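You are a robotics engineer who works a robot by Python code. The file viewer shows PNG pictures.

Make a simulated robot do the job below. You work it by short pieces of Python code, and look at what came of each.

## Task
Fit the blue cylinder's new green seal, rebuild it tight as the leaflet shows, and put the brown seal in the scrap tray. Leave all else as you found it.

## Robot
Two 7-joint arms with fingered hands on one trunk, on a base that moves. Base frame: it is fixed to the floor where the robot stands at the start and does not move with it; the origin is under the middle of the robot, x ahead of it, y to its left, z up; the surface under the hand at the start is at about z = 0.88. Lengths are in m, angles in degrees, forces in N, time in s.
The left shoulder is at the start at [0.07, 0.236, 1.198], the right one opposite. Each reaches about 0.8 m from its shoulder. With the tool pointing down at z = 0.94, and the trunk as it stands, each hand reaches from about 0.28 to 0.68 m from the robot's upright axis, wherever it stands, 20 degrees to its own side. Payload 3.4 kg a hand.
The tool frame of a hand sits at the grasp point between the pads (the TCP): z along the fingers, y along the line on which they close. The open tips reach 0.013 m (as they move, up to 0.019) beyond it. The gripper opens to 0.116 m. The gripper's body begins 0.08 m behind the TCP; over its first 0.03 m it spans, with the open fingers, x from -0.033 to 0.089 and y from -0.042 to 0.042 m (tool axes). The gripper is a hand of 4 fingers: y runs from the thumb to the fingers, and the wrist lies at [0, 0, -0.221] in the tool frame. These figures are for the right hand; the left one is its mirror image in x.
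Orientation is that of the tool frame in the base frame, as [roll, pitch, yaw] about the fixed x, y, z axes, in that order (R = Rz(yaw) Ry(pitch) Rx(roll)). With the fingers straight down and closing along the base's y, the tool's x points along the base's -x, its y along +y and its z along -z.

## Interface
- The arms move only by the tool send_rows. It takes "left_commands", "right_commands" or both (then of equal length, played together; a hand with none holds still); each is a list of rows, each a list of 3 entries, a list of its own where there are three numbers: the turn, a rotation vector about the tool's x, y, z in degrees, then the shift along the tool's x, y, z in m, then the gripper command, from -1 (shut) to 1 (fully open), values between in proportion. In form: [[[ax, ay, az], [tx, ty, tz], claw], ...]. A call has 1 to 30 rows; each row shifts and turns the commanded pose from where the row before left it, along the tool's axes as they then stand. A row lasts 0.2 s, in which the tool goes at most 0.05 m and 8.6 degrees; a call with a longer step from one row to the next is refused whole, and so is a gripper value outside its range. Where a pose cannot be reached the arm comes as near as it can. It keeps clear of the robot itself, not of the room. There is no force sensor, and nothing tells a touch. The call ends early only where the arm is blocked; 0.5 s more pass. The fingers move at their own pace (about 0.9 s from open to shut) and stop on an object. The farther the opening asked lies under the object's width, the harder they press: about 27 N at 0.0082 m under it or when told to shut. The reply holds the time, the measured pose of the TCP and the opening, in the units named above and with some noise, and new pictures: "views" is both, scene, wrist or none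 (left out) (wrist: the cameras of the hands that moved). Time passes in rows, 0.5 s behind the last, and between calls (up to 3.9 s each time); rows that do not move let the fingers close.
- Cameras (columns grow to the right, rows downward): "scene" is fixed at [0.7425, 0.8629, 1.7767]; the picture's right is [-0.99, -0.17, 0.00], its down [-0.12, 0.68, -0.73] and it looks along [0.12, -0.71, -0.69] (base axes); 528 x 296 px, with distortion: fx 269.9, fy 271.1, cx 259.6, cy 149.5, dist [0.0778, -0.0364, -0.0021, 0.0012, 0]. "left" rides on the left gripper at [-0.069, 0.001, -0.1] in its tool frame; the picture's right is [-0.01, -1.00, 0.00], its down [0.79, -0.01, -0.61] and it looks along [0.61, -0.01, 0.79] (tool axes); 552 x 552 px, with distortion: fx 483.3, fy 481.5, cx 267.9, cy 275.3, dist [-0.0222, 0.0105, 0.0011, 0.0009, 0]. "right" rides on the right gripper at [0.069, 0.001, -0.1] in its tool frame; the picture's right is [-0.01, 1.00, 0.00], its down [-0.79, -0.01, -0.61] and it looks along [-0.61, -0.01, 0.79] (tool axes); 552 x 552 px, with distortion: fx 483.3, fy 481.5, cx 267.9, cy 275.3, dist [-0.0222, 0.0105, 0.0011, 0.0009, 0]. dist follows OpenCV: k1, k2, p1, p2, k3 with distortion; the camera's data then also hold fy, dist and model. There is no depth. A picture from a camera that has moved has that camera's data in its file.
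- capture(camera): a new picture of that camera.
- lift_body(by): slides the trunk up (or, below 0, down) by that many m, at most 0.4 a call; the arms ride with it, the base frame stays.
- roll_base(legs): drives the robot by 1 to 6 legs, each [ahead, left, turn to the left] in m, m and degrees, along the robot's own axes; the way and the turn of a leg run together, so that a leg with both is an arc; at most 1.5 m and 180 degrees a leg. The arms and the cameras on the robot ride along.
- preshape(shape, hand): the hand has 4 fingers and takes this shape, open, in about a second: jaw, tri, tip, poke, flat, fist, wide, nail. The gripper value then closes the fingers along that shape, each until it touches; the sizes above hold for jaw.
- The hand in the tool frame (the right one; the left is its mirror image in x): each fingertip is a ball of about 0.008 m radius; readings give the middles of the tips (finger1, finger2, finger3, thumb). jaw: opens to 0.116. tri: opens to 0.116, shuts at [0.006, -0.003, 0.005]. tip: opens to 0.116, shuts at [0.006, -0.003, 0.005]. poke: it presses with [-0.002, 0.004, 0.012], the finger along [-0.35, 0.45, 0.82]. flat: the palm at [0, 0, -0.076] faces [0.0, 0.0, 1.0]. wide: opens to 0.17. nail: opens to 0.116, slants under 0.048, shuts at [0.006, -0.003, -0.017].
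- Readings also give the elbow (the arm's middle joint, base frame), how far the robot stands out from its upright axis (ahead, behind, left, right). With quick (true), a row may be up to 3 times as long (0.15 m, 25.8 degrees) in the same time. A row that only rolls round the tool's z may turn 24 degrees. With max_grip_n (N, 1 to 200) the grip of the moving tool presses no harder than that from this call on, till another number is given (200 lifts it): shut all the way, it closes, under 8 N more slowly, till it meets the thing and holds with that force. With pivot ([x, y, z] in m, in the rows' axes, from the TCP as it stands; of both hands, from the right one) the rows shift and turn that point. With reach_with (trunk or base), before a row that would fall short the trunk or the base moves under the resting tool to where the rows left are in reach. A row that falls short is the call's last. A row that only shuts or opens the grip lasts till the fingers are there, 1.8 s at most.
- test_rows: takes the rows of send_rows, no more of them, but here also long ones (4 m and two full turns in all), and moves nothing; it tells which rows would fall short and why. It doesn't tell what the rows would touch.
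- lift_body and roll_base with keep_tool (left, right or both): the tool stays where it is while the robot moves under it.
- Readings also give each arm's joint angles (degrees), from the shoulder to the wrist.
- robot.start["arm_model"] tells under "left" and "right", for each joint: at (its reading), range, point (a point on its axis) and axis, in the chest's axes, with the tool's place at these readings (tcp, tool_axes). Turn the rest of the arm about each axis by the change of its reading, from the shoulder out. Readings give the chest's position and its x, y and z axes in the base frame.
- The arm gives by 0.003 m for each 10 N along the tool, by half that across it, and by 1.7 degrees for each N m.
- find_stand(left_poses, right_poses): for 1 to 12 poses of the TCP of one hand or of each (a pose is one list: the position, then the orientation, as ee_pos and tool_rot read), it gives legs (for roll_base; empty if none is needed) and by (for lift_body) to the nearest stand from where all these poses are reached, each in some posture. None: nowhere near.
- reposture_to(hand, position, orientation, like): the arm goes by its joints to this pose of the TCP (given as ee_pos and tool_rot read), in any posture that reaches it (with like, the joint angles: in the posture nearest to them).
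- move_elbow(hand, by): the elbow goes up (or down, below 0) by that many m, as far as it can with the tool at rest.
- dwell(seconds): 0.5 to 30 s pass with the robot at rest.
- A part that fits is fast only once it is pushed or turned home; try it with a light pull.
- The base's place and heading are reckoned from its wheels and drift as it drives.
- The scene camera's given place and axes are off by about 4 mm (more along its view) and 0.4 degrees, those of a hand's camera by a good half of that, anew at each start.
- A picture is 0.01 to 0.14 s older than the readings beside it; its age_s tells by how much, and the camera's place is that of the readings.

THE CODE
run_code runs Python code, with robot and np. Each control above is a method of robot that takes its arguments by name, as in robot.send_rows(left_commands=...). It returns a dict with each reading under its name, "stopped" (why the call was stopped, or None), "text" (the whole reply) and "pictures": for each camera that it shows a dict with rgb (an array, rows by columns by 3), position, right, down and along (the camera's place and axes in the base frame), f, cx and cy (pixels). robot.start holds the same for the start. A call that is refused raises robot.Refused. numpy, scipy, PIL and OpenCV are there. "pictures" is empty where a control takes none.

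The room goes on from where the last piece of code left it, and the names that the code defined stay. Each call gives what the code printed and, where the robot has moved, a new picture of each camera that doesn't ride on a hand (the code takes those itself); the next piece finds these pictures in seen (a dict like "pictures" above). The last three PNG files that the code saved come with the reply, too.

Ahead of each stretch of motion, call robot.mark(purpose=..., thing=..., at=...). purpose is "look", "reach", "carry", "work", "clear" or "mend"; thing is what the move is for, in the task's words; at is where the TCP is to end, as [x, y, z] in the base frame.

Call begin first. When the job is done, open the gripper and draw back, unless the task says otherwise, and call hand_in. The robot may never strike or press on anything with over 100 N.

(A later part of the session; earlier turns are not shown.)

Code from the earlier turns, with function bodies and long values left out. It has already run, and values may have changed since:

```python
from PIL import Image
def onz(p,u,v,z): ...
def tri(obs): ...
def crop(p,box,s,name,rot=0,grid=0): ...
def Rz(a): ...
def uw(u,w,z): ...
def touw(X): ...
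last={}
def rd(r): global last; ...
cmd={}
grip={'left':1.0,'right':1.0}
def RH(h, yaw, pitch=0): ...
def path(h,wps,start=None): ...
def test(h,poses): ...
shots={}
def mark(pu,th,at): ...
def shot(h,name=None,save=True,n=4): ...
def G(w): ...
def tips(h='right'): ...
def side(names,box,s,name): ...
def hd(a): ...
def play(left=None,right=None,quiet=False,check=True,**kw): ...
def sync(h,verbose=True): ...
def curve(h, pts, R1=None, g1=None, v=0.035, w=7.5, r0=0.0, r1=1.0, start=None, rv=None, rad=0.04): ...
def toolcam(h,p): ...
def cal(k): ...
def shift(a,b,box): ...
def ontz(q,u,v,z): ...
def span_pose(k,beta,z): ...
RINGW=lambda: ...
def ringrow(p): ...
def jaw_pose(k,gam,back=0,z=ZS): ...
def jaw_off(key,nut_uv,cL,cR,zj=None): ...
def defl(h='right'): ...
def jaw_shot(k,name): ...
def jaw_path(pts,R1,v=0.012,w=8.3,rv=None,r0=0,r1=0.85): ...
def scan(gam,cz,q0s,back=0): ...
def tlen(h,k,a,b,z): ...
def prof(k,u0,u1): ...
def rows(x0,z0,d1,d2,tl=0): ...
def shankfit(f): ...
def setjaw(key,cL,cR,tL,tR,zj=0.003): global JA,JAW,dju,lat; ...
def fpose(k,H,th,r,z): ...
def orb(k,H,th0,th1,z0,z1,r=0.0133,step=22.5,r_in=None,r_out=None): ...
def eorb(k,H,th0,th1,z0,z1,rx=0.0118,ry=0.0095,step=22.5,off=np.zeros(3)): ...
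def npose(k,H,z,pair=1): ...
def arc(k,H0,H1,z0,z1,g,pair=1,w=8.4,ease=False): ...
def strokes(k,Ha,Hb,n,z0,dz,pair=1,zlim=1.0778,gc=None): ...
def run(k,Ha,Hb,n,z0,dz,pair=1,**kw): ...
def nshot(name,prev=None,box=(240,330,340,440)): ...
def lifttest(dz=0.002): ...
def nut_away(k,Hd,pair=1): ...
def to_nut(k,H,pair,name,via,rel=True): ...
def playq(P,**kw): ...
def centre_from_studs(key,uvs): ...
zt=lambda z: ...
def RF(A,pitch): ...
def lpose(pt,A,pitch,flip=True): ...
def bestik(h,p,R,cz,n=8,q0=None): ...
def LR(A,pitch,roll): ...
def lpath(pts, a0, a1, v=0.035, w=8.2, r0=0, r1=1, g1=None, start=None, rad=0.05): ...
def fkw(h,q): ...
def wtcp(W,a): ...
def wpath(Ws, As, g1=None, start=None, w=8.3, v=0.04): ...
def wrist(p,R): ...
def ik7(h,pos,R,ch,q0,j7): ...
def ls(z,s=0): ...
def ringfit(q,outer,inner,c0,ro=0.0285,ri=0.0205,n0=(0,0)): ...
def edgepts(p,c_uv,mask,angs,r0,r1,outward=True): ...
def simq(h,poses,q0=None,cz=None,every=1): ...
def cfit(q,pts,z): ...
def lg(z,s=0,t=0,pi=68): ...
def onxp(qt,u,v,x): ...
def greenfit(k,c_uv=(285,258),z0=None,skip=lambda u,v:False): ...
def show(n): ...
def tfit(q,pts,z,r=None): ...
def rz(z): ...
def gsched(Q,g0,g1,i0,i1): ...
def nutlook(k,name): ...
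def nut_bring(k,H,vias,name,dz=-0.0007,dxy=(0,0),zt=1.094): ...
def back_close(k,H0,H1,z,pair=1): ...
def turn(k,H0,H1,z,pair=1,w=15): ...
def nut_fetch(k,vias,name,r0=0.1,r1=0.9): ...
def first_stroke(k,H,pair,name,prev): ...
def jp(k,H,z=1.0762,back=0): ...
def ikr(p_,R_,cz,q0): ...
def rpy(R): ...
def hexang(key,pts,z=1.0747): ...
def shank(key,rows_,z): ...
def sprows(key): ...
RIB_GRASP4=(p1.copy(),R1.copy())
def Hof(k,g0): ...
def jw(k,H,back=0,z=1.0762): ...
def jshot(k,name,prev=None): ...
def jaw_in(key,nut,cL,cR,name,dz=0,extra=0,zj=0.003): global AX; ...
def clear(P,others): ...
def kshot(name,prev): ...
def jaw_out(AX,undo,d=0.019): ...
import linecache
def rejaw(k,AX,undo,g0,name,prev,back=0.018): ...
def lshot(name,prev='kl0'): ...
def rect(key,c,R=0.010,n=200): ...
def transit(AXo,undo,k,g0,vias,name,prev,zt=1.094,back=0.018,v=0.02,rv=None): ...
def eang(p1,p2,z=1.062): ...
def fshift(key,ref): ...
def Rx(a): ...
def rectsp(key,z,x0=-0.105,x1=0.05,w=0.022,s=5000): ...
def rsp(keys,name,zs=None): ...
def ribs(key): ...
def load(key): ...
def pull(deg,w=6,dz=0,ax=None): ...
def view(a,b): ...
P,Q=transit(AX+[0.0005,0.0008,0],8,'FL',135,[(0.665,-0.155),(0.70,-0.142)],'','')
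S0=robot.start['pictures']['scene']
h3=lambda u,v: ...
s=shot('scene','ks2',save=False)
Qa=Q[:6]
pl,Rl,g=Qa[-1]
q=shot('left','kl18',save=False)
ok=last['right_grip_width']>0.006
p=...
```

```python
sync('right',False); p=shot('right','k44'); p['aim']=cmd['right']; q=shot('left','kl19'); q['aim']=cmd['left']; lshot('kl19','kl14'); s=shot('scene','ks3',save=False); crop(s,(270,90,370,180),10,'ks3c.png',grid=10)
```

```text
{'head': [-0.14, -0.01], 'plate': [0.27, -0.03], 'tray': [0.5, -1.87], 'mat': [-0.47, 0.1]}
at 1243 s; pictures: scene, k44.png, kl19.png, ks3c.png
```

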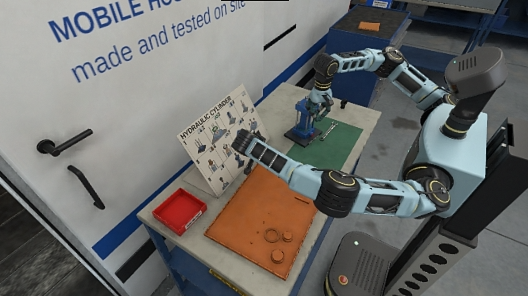

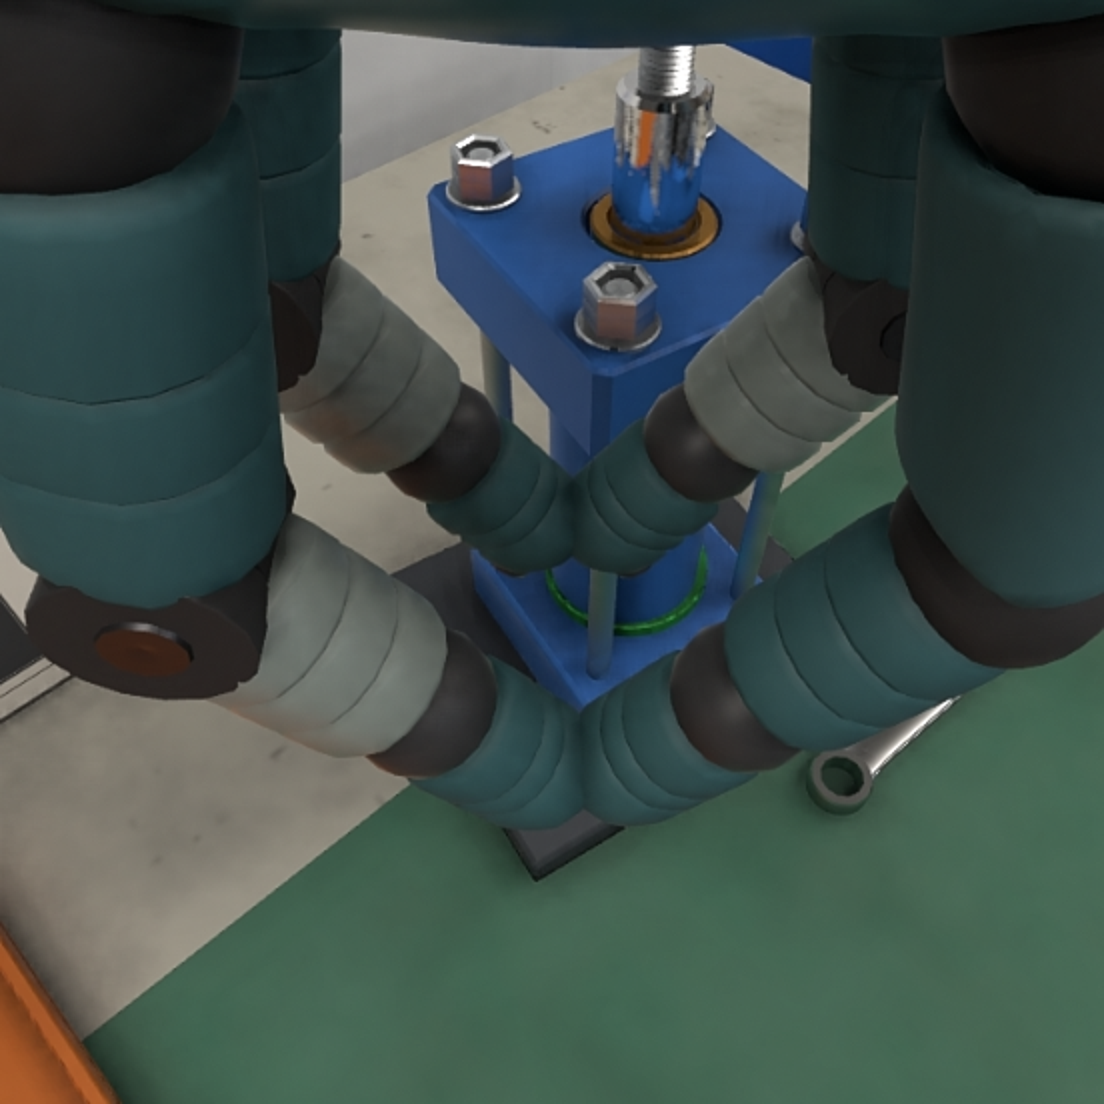

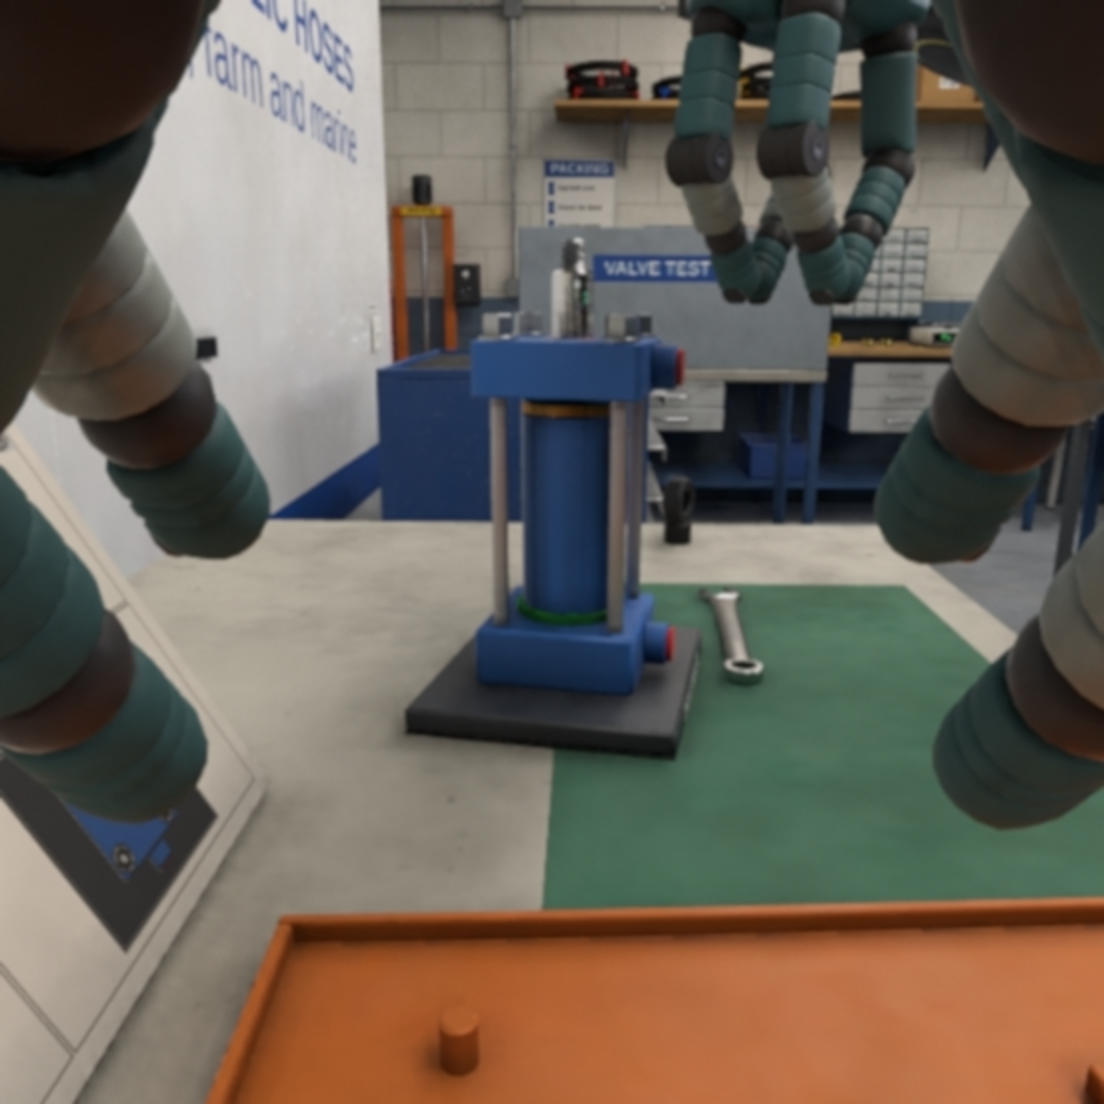

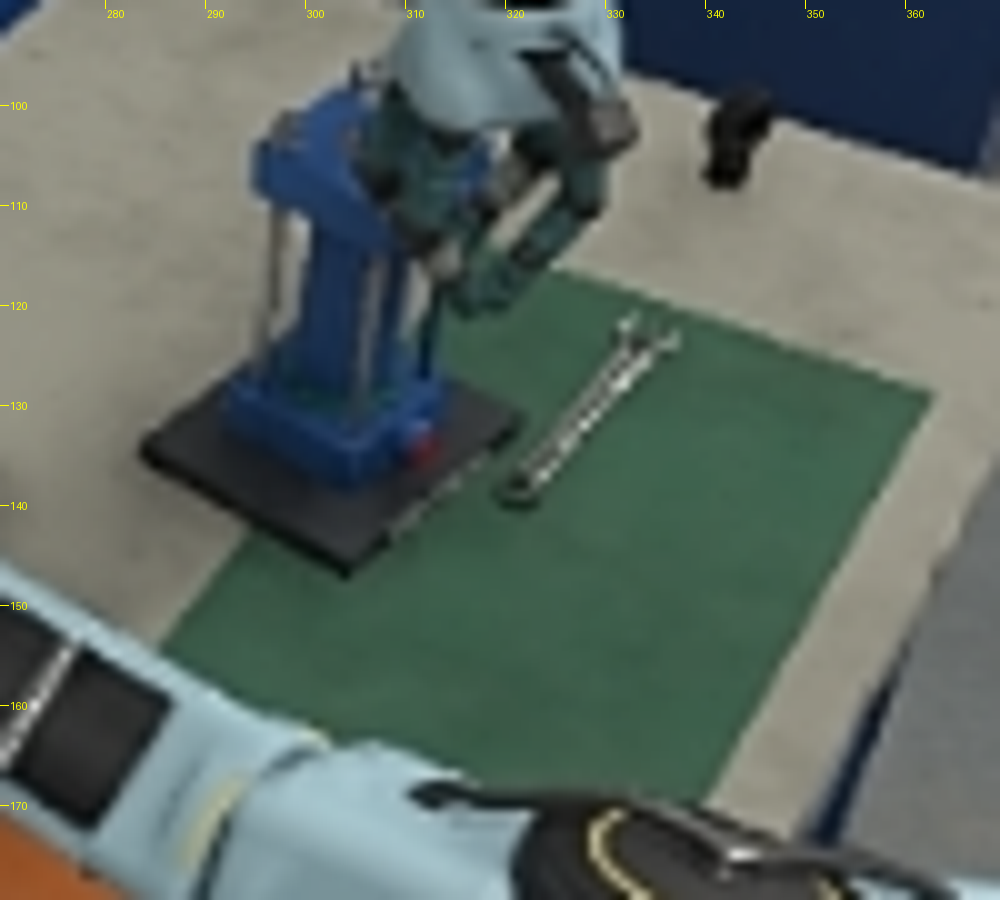

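```python
R_=cal('k44'); L_=cal('kl19')
rg,e=tri([(R_,419.5,386),(L_,371.5,332.5)]); print('ring',rg.round(4),e, onz(R_,419.5,386,0.8875).round(4))
a=onz(R_,436,377,0.884); b=onz(R_,474,351,0.884); print(a.round(4),b.round(4),np.degrees(np.arctan2(*(b-a)[[1,0]])))
jl=onz(L_,361,297,0.884); rl=onz(L_,371.5,332.5,0.8875); print(jl.round(4),rl.round(4),np.degrees(np.arctan2(*(jl-rl)[[1,0]])))
for k in ['k30','k32','k37','k39','k40','k41','k42','k2','k10','k17','k18']:
    T=np.array(shots[k]['tips'])*1000; print(k,'y',T[:,1].round(1),'z',T[:,2].round(1))
crop(shots['kl19'],(325,280,405,360),12,'kl19c.png',grid=10)
side(['k32','k39','k41','k42','k17'],(255,325,350,425),4,'near.png')
```

```text
ring [ 0.6145 -0.1716  0.8886] [array([-0.1, -0.2]), array([0.2, 0.1])] [ 0.6143 -0.172   0.8875]
[ 0.6055 -0.1854  0.884 ] [ 0.5858 -0.2172  0.884 ] -121.63766279681394
[ 0.5514 -0.3062  0.884 ] [ 0.6131 -0.1742  0.8875] -115.04329636948414
k30 y [ 12.   13.1 -13.5 -13.1] z [2.4 4.3 4.2 4.5]
k32 y [ 12.   11.7 -13.5 -13.1] z [2.4 2.9 4.2 4.5]
k37 y [ 10.3  12.1 -13.5 -14.5] z [3.7 3.1 4.2 4.8]
k39 y [ 10.3  11.8 -14.3 -16. ] z [3.7 3.7 3.9 3.9]
k40 y [  8.5  11.8 -14.3 -17. ] z [2.6 3.7 3.9 5.2]
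k41 y [  7.3  10.5 -15.1 -17.8] z [1.7 2.8 4.2 4.3]
k42 y [  7.3  10.5 -15.1 -17.8] z [1.7 2.8 4.2 4.3]
k2 y [ 11.5  11.9 -13.7 -12.1] z [4.4 5.4 5.  4.4]
k10 y [  9.3  11.9 -14.1 -14.1] z [4.  3.  5.3 5.1]
k17 y [  8.9  11.8 -14.1 -17.2] z [3.9 4.8 6.  4.8]
k18 y [ 12.6  11.9 -13.3 -11. ] z [4.8 5.7 3.7 4.9]
at 1243 s; pictures: kl19c.png, near.png
```

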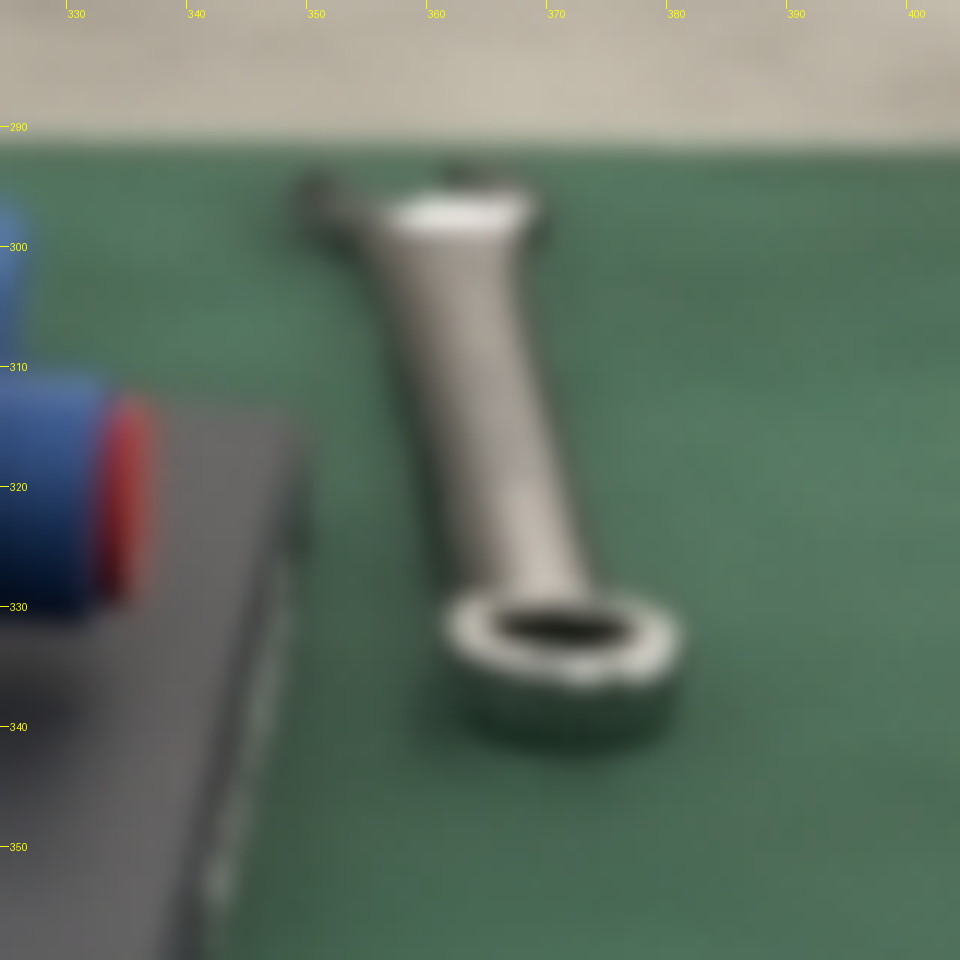

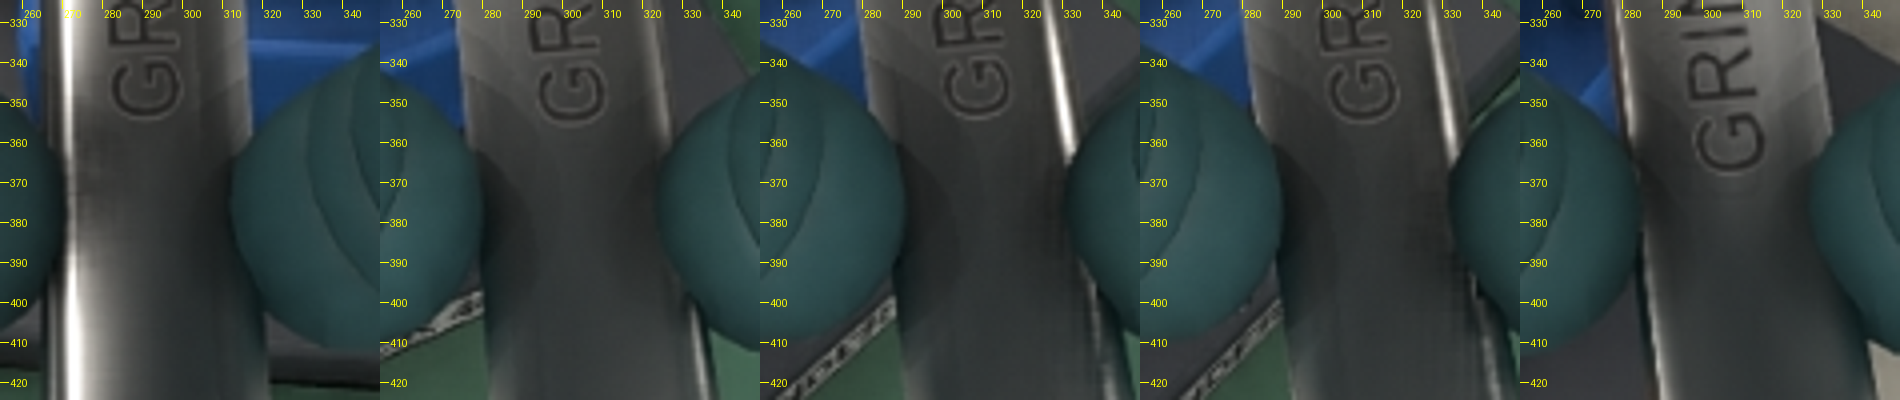

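```python
for k in ['r99','r101','r71','sp7','k29','k30']:
    T=np.array(shots[k]['tips'])*1000; print(k,'y',T[:,1].round(1),'z',T[:,2].round(1),fshift(k,'k1'))
side(['r99','r101','k30'],(235,215,350,425),5,'near2.png')
hs=-119; rg=np.array([0.6143,-0.172,0]); cor=np.array([0.6065,-0.2375,0])
print('corner along',((cor-rg)@hd(hs)).round(4),'lateral',((cor-rg)@hd(hs+90)).round(4))
for d in (0.078,0.10): print(ikr(rg+d*hd(hs)+[0,0,0.87],RH('right',hs),1.157,last['right_joint angles']))
```

```text
r99 y [ 11.   13.  -13.  -14.6] z [2.7 2.8 2.9 2.3] [(np.int64(270), np.int64(314)), (np.int64(266), np.int64(306))]
r101 y [ 11.3  12.8 -11.9 -12.8] z [3.1 3.7 3.7 3.2] [(np.int64(266), np.int64(312)), (np.int64(264), np.int64(304))]
r71 y [ 11.4  11.2 -13.5 -12.4] z [4.9 3.9 4.8 4.8] [(np.int64(267), np.int64(309)), (np.int64(269), np.int64(307))]
sp7 y [ 11.5  12.8 -13.3 -11.7] z [4.4 5.1 5.1 4.8] [(np.int64(267), np.int64(307)), (np.int64(262), np.int64(306))]
k29 y [ 14.6  15.1 -15.6 -15.7] z [3.  3.1 2.9 2.7] [(np.int64(259), np.int64(325)), (np.int64(257), np.int64(313))]
k30 y [ 12.   13.1 -13.5 -13.1] z [2.4 4.3 4.2 4.5] [(np.int64(270), np.int64(311)), (np.int64(265), np.int64(305))]
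corner along 0.0611 lateral 0.0249
([91, 55, -103, 104, 88, -78, 57], np.float64(0.0), np.float64(0.0))
([92, 59, -104, 105, 88, -78, 55], np.float64(0.0), np.float64(0.0))
at 1243 s; pictures: near2.png
```

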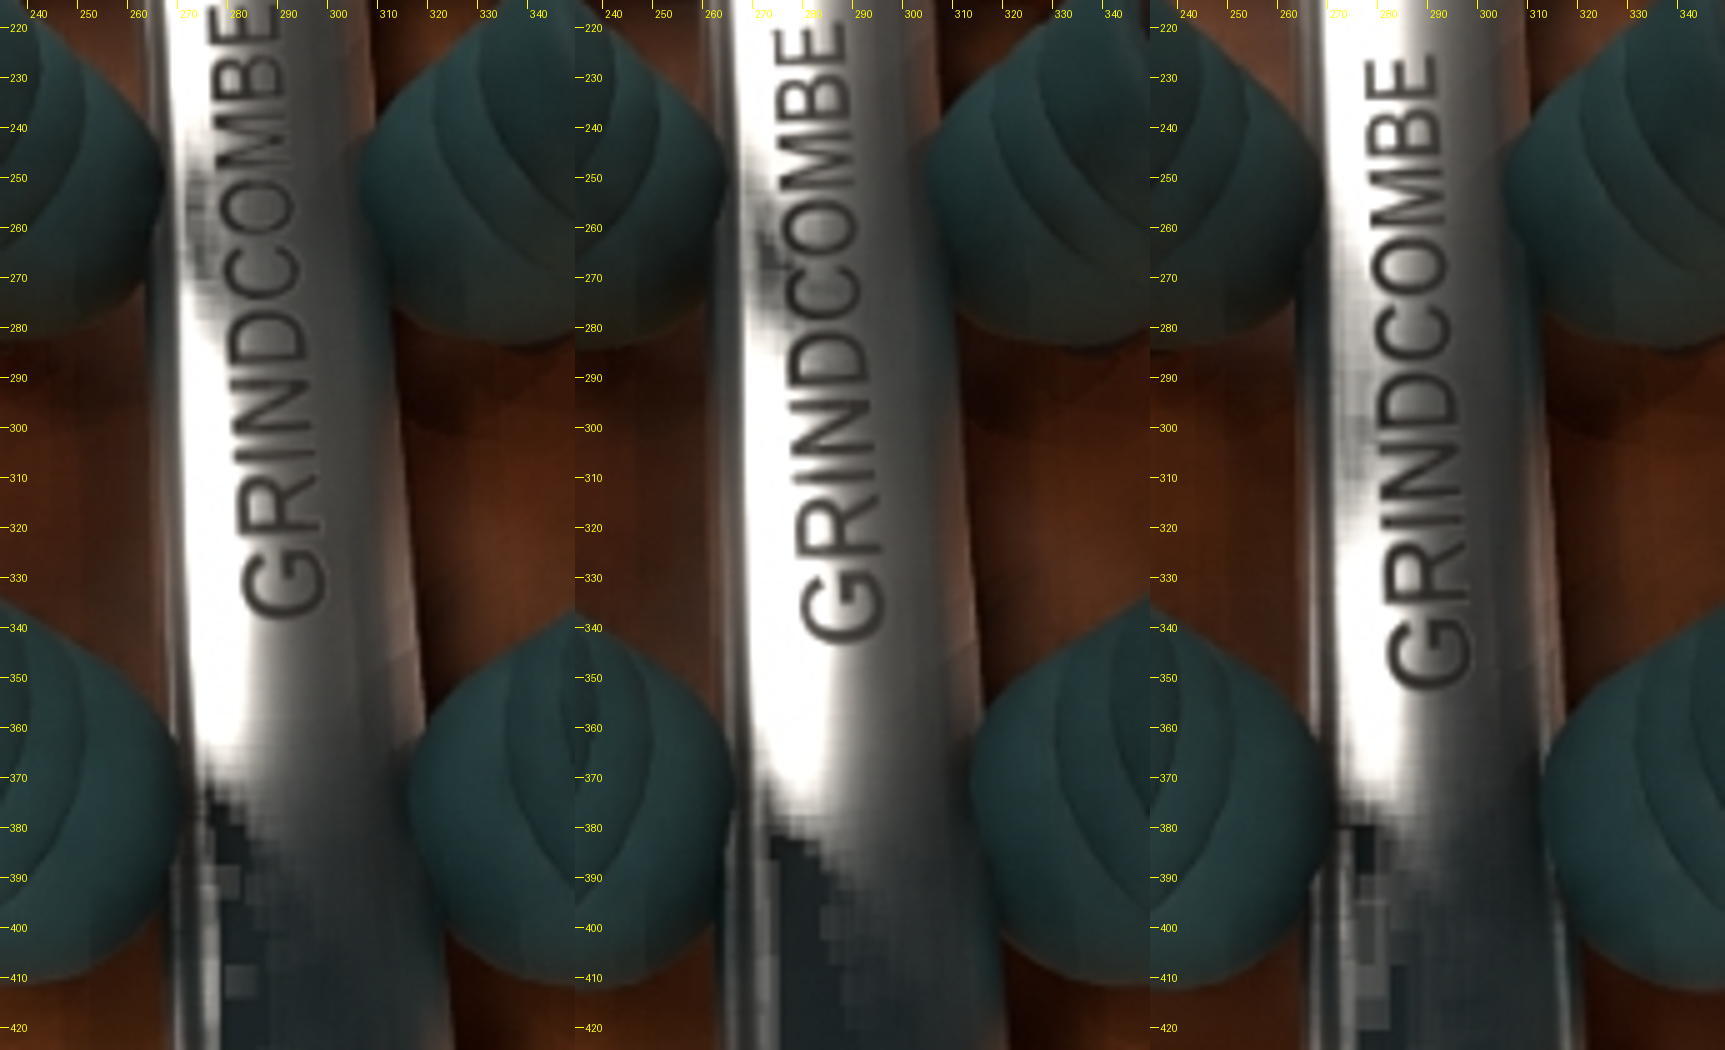

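```python
g0=rg+0.088*hd(hs)
mark('mend','fallen spanner',g0+[0,0,0.8695])
rd(robot.preshape(shape='nail',hand='right')); grip['right']=1.0; sync('right',False)
P=curve('right',[[0.59,-0.10,1.09],g0+[-0.025,0.015,1.02],g0+[-0.004,0.002,0.95],g0+[0,0,0.897]],RH('right',hs),G(0.024),v=0.035,r1=0.6,rad=0.05)
for p,R,g in P: print(p.round(3),round(np.linalg.norm(p[:2]-[0.705,-0.195])*1000),round((g+1)*58))
test('right',P)
```

```text
[ 0.659 -0.072  1.093] 131 112
[ 0.641 -0.079  1.092] 132 104
[ 0.616 -0.09   1.091] 137 92
[ 0.596 -0.107  1.085] 141 81
[ 0.582 -0.128  1.075] 140 69
[ 0.574 -0.151  1.064] 139 57
[ 0.566 -0.174  1.051] 141 45
[ 0.559 -0.197  1.039] 146 33
[ 0.553 -0.219  1.024] 154 24
[ 0.553 -0.235  1.002] 157 24
[ 0.559 -0.242  0.977] 153 24
[ 0.566 -0.246  0.951] 148 24
[ 0.57  -0.248  0.924] 145 24
[ 0.571 -0.249  0.905] 144 24
[ 0.572 -0.249  0.897] 144 24
every row is in reach
right fingertips at the last pose, as now bent (base frame): [[0.634, -0.262, 0.891], [0.616, -0.295, 0.891], [0.509, -0.236, 0.89], [0.525, -0.202, 0.892]]
at 1244 s; pictures: scene
```

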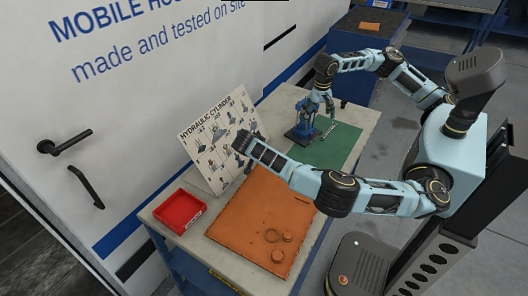

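```python
play(right=P); sync('right',False); p=shot('right','k45'); p['aim']=cmd['right']
```

```text
right pos [ 0.5709 -0.2483  0.8966] err mm [-0.7  0.7 -0.4] deg [-0.2  0.1 -0. ] w 0.0231 q [103.3, 56.2, -112.5, 106.5, 93.8, -77.1, 56.5] t 1248.1
at 1248 s; pictures: scene, k45.png
```

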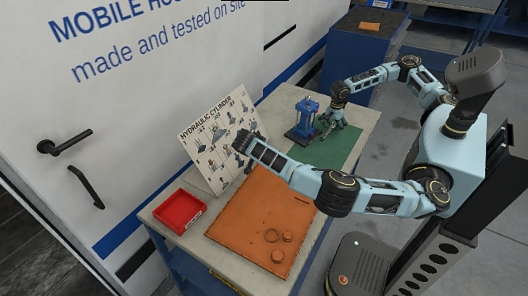

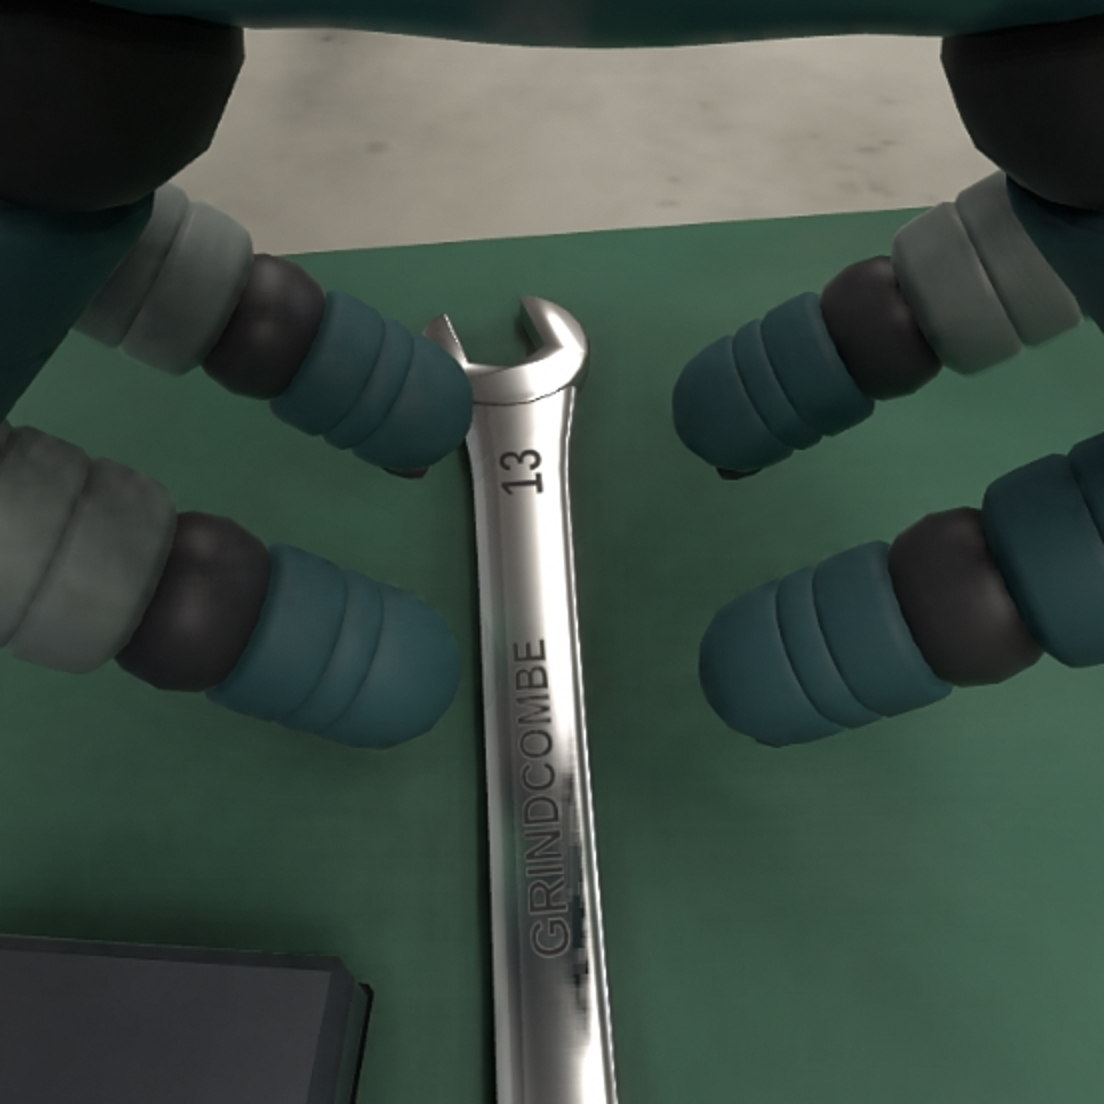

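```python
q=toolcam('right',shots['k45']); zt=0.8968-0.8838
X=np.array([ontz(q,u,v,zt) for u,v in ((260.5,236),(265,325),(274,470),(277.5,540))])*1000; c=np.polyfit(X[:,0],X[:,1],1); print(X.round(1),c[1],np.degrees(c[0]))
print('E top',ontz(q,265,320,zt).round(4),'G bottom',ontz(q,275,479,zt).round(4))
print('plate edge',[ontz(q,u,v,0.8968-0.8885).round(4) for u,v in ((166,484),(100,478),(20,470))],ontz(q,186,495,0.0175).round(4))
q2=toolcam('right',shots['r92']); z2=0.8706-0.8838
X2=np.array([ontz(q2,u,v,z2) for u,v in ((288,146),(286,230),(286,380),(283,540))])*1000; c2=np.polyfit(X2[:,0],X2[:,1],1); print(c2[1],np.degrees(c2[0]),'E',ontz(q2,286,226,z2).round(4),'G',ontz(q2,286,384,z2).round(4))
```

```text
[[-34.1   8.1  13. ]
 [ -1.9   6.2  13. ]
 [ 36.    3.7  13. ]
 [ 50.1   2.9  13. ]] 5.97534873278614 -3.570961962739073
E top [-0.0035  0.0062  0.013 ] G bottom [0.038  0.0034 0.013 ]
plate edge [array([0.04  , 0.0264, 0.0083]), array([0.0387, 0.0407, 0.0083]), array([0.037 , 0.0583, 0.0083])] [0.0402 0.0236 0.0175]
0.592012983074267 1.200994776134669 E [-0.0141  0.0005 -0.0132] G [ 0.027   0.001  -0.0132]
at 1248 s; pictures: none, as the robot has not moved
```

```python
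p0,R0=cmd['right']; p1=p0+R0@np.array([0.0075,0.0054,0]); R1=Rz(3.3)@R0
P=path('right',[dict(p=[p1[0],p1[1],0.886],R=R1,n=2),dict(p=[p1[0],p1[1],0.875],n=1),dict(p=[p1[0],p1[1],0.8690],n=2)])
play(right=P,quiet=True); defl(); p=shot('right','k46',save=False,n=2)
pz=np.array([p1[0],p1[1],0.8697])
play(right=[(pz,R1,grip['right'])]+[(pz,R1,-1.0)]*3,max_grip_n=6); defl(); p=shot('right','k47',save=False,n=2)
side(['k46','k47','r93'],(150,40,420,552),2,'a.png')
```

```text
tool-frame err mm [-0.4 -1.9 -3. ] deg [ 0.1 -0.1  0. ] tips y [19.4, 19.9, -20.1, -20.7] z [-16.4, -17.2, -17.4, -17.1]
right pos [ 0.5803 -0.2447  0.87  ] err mm [-0.3  0.5  0.3] deg [-0.1  0.2 -0. ] w 0.0091 q [99.7, 53.5, -112.9, 103.5, 92.1, -74.1, 53.3] t 1251.0
  tool-frame err mm [ 0.3 -0.5 -0.3] deg [ 0.1 -0.2  0. ] tips y [11.6, 11.3, -11.9, -11.8] z [-17.9, -17.8, -18.4, -17.4]
at 1251 s; pictures: scene, a.png
```

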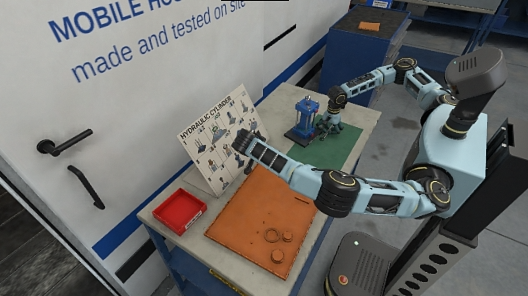

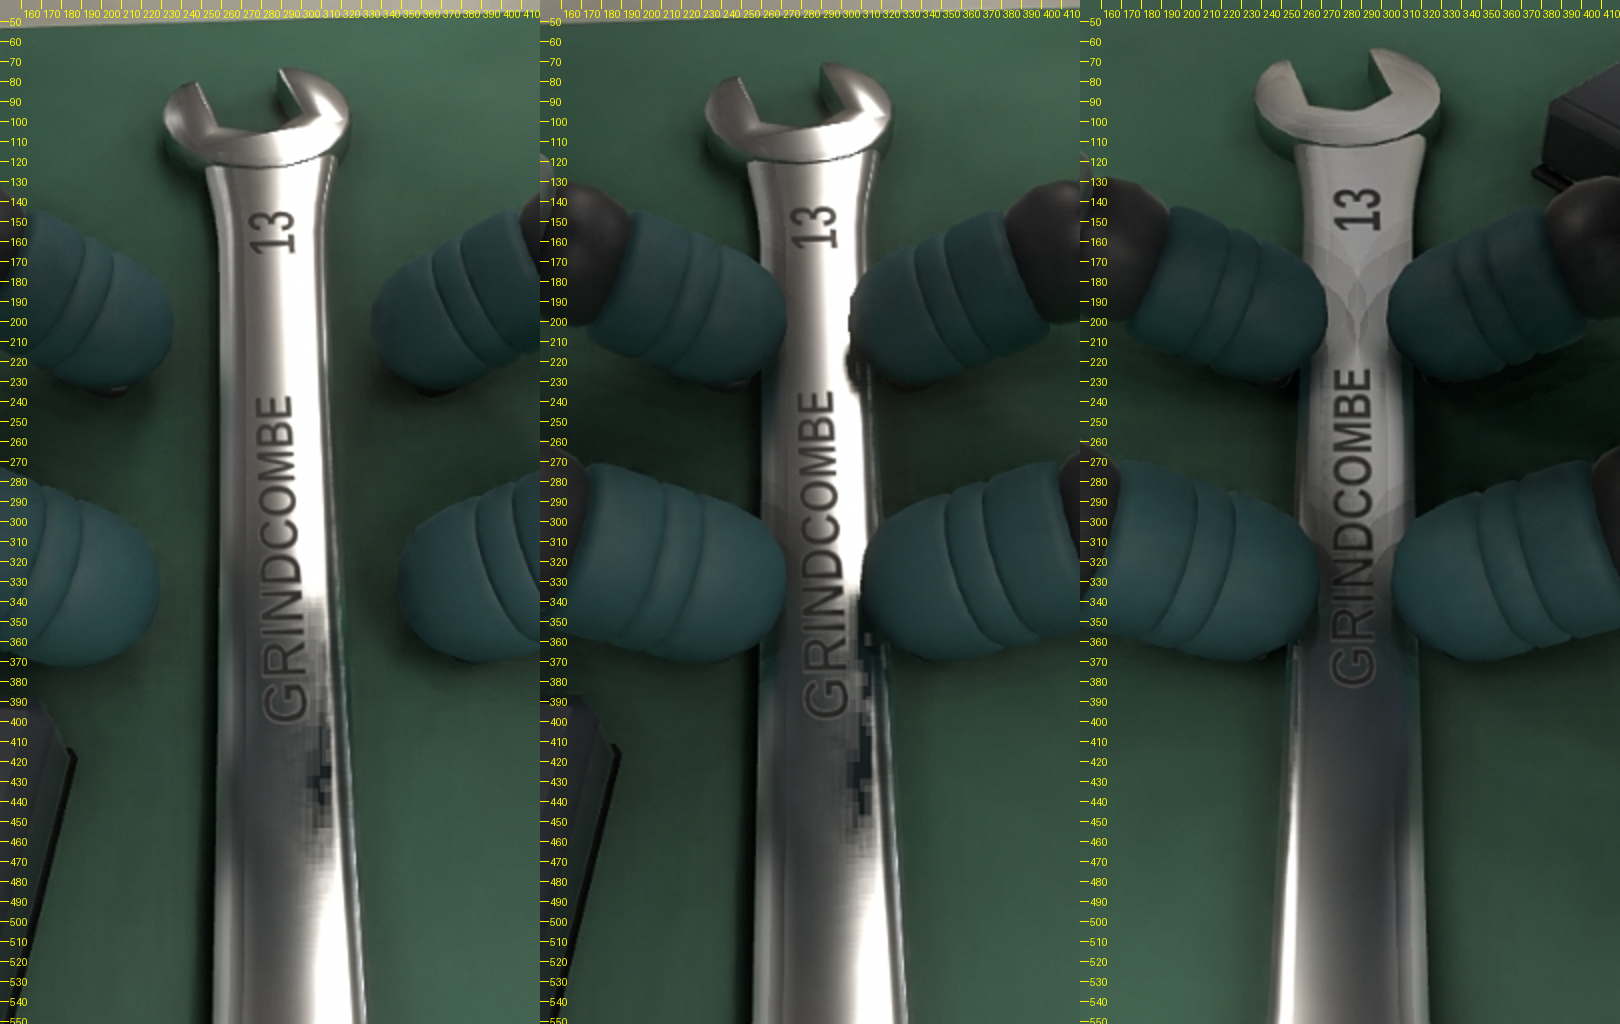

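```python
p0,R0=cmd['right']; HB=-108.6; RMID=RIB_GRASP4[0]*[1,1,0]+0.0033*hd(70); RB=RMID+0.009*hd(HB)
P=[(p0+[0,0,d],R0,-1.0) for d in (0.0015,0.003,0.005,0.009,0.016,0.024)]
P2=curve('right',[uw(0.565,0.0,0.902),RB+0.02*hd(HB)+[0,0,0.903],RB+[0,0,0.892]],RH('right',HB),v=0.03,r0=0.05,r1=0.5,start=P[-1],rad=0.04)
print(len(P2),touw(p0).round(3))
play(right=P); tips(); p=shot('right','k48',n=1,save=False)
Ty=np.abs(np.array(last['right_fingertips'])[:,1])
if Ty.min()>0.008:
    mark('mend','spanner to the ribs',RB+[0,0,0.886]); play(right=P2); tips(); sync('right',False); p=shot('right','k49',n=2); p['aim']=cmd['right']
else: crop(p,(150,40,420,552),2,'a.png')
```

```text
18 [ 0.63  -0.014  0.87 ]
right pos [ 0.5804 -0.245   0.892 ] err mm [-0.2  0.2 -1.7] deg [-0.   0.1 -0. ] w 0.0059 q [101.6, 54.4, -111.2, 104.4, 93.6, -77.1, 53.0] t 1252.6
[[0.0196, 0.0099, -0.0187], [-0.0187, 0.0096, -0.0173], [-0.0196, -0.0099, -0.0181], [0.0189, -0.0103, -0.0178]]
right pos [0.6678 0.1597 0.892 ] err mm [-2.3  1.4  0. ] deg [-0.1  0.1 -0.2] w 0.006 q [93.6, -19.0, -102.8, 60.7, 99.8, -79.6, 76.3] t 1257.2
[[0.0189, 0.0095, -0.019], [-0.0187, 0.0096, -0.0173], [-0.0196, -0.0099, -0.0181], [0.0189, -0.0103, -0.0178]]
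at 1257 s; pictures: scene, k49.png
```

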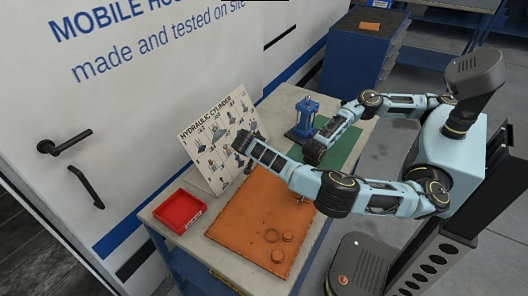

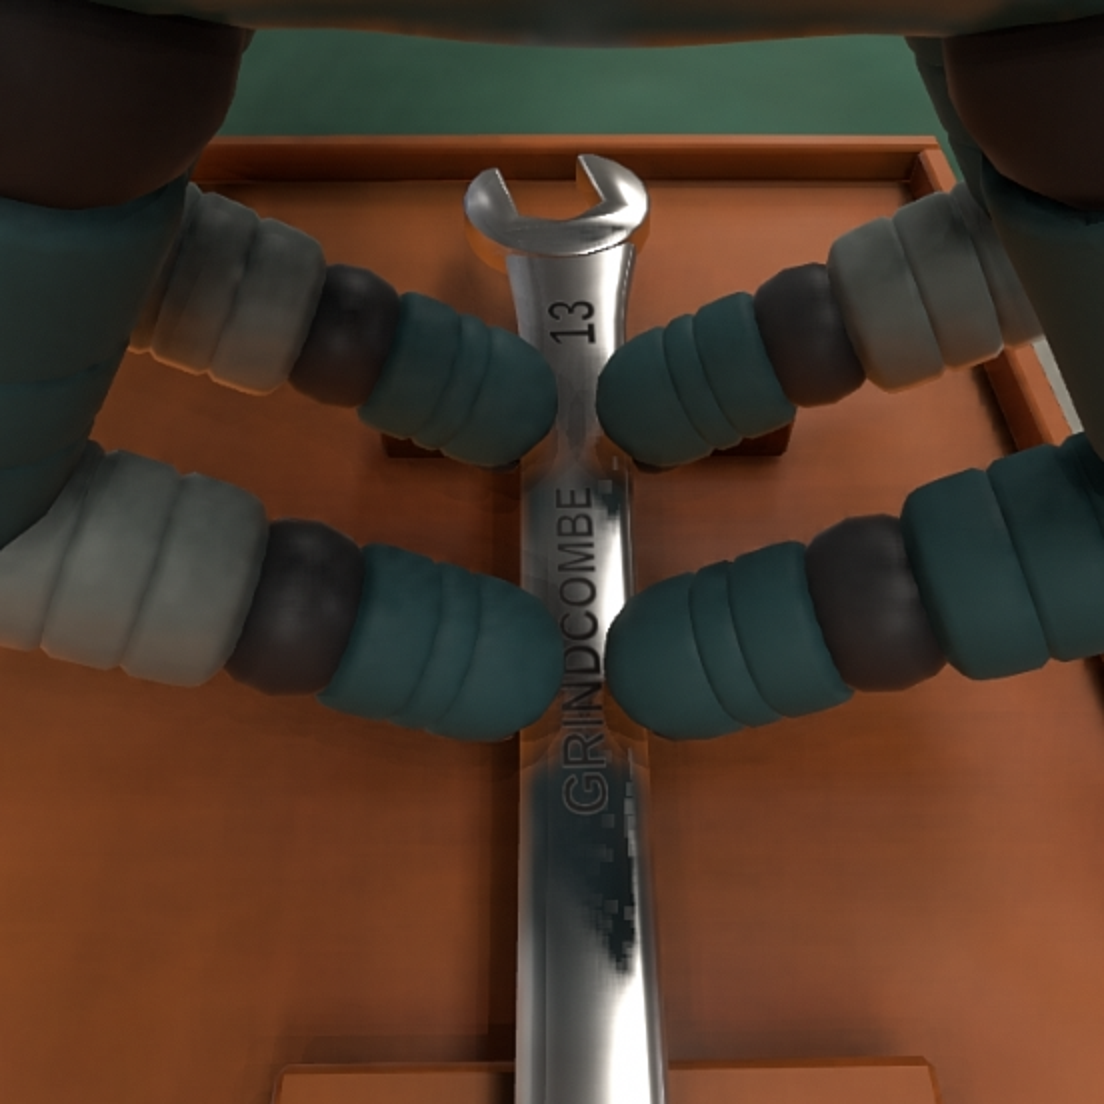

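```python
p0,R0=cmd['right']; pl=np.array([p0[0],p0[1],0.8862]); p2=p0+R0@np.array([0.019,0,0])
P=[(pl+[0,0,0.002],R0,-1.0),(pl,R0,-1.0),(pl,R0,G(0.012)),(pl,R0,G(0.024)),(pl+[0,0,0.01],R0,G(0.032))]+path('right',[dict(p=[p2[0],p2[1],0.918],g=G(0.05),n=2)],start=(pl+[0,0,0.01],R0,G(0.032)))
play(right=P,quiet=True)
rd(robot.preshape(shape='tri',hand='right')); grip['right']=1.0; sync('right',False)
mark('reach','spanner',[p2[0],p2[1],0.9015])
play(right=path('right',[dict(p=[p2[0],p2[1],0.913],g=G(0.05),n=2),dict(p=[p2[0],p2[1],0.9025],g=G(0.024),n=3)])); sync('right',False); defl()
p=shot('right','k50',save=False); p['aim']=cmd['right']; rsp(['k30','k50'],'rsp4.png'); print(ribs('k50'))
```

```text
right pos [0.6757 0.1778 0.9012] err mm [-0.   1.5 -1.3] deg [-0.1  0.1 -0.2] w 0.0274 q [91.2, -23.2, -98.4, 54.1, 96.0, -83.5, 74.7] t 1262.2
  tool-frame err mm [1.5 0.1 1.5] deg [ 0.1 -0.1  0.2] tips y [23.9, 23.8, -22.2, -21.1] z [5.1, 5.4, 4.8, 5.0]
(np.float64(54.43), np.float64(138.27), np.float64(83.84))
at 1262 s; pictures: scene, rsp4.png
```

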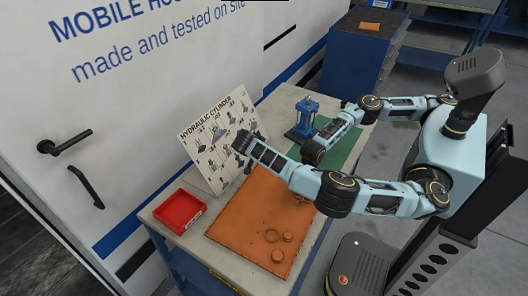

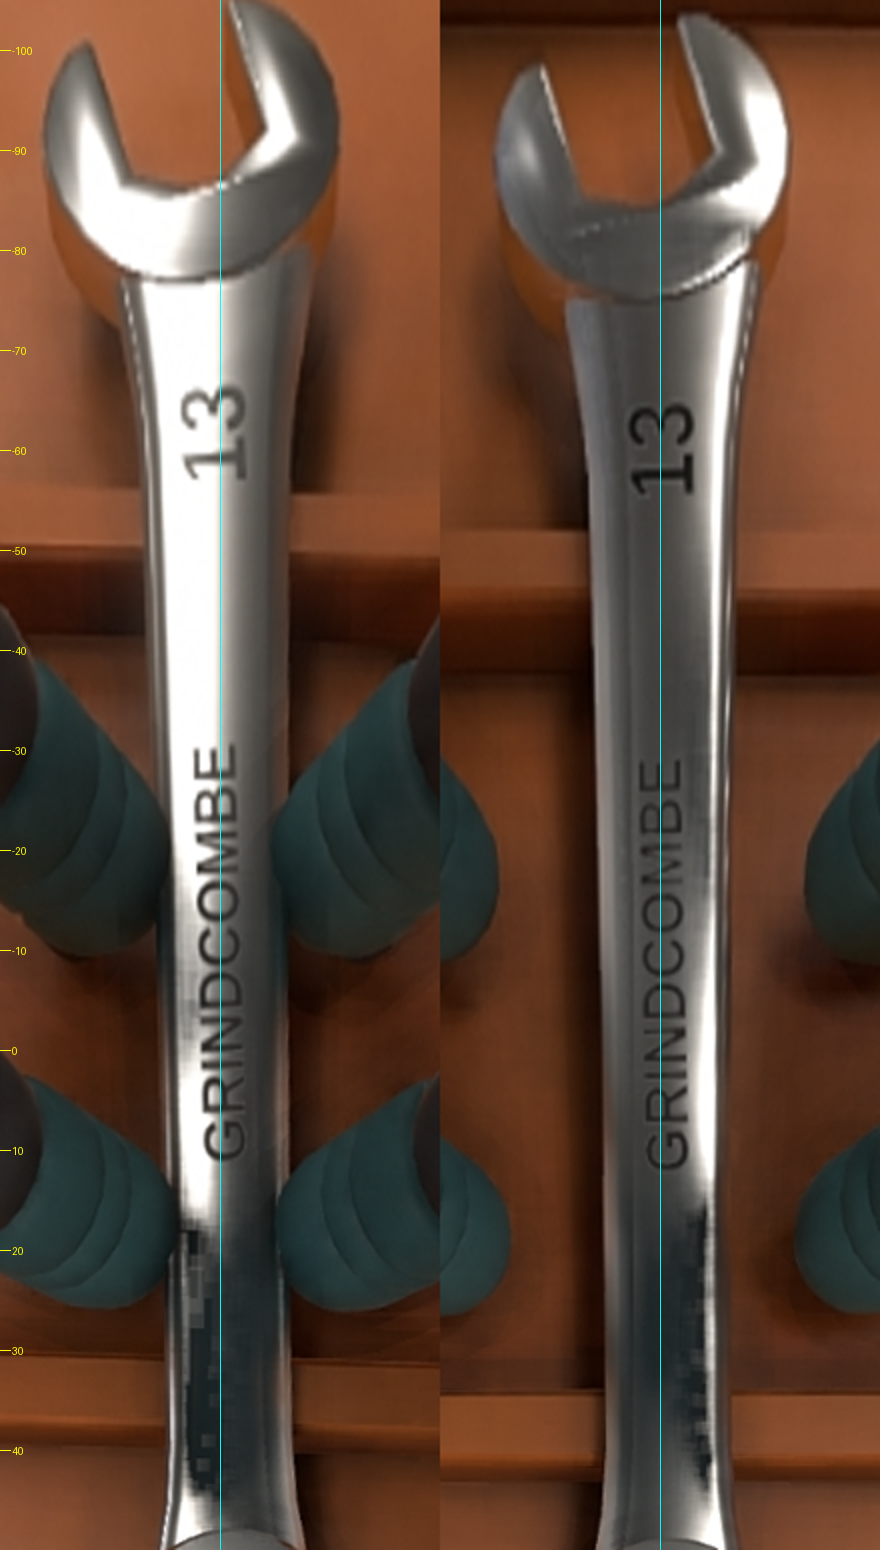

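```python
p0,R1=cmd['right']; p1=p0+R1@np.array([0.0015,-0.0006,0.0003]); GS=G(0.008)
play(right=[(p1,R1,G(0.019)),(p1,R1,G(0.019)),(p1,R1,G(0.0155)),(p1,R1,GS),(p1,R1,GS)],max_grip_n=6); defl()
p=shot('right','k51',save=False); p['aim']=cmd['right']; rsp(['k30','k51'],'rsp5.png'); print(ribs('k51'),fshift('k51','k1'))
crop(p,(235,70,325,130),12,'k51c.png',grid=5)
```

```text
right pos [0.6768 0.1773 0.9022] err mm [ 1.8 -0.8 -0.2] deg [-0.1  0.1 -0.2] w 0.0142 q [85.3, -23.3, -91.6, 53.3, 86.3, -87.7, 74.6] t 1264.2
  tool-frame err mm [-0.2  1.9  0.2] deg [ 0.1 -0.2  0.2] tips y [11.9, 11.8, -13.5, -13.3] z [3.0, 3.6, 4.1, 4.5]
(np.float64(53.06), np.float64(136.62), np.float64(83.56)) [(np.int64(271), np.int64(313)), (np.int64(270), np.int64(306))]
at 1264 s; pictures: scene, rsp5.png, k51c.png
```

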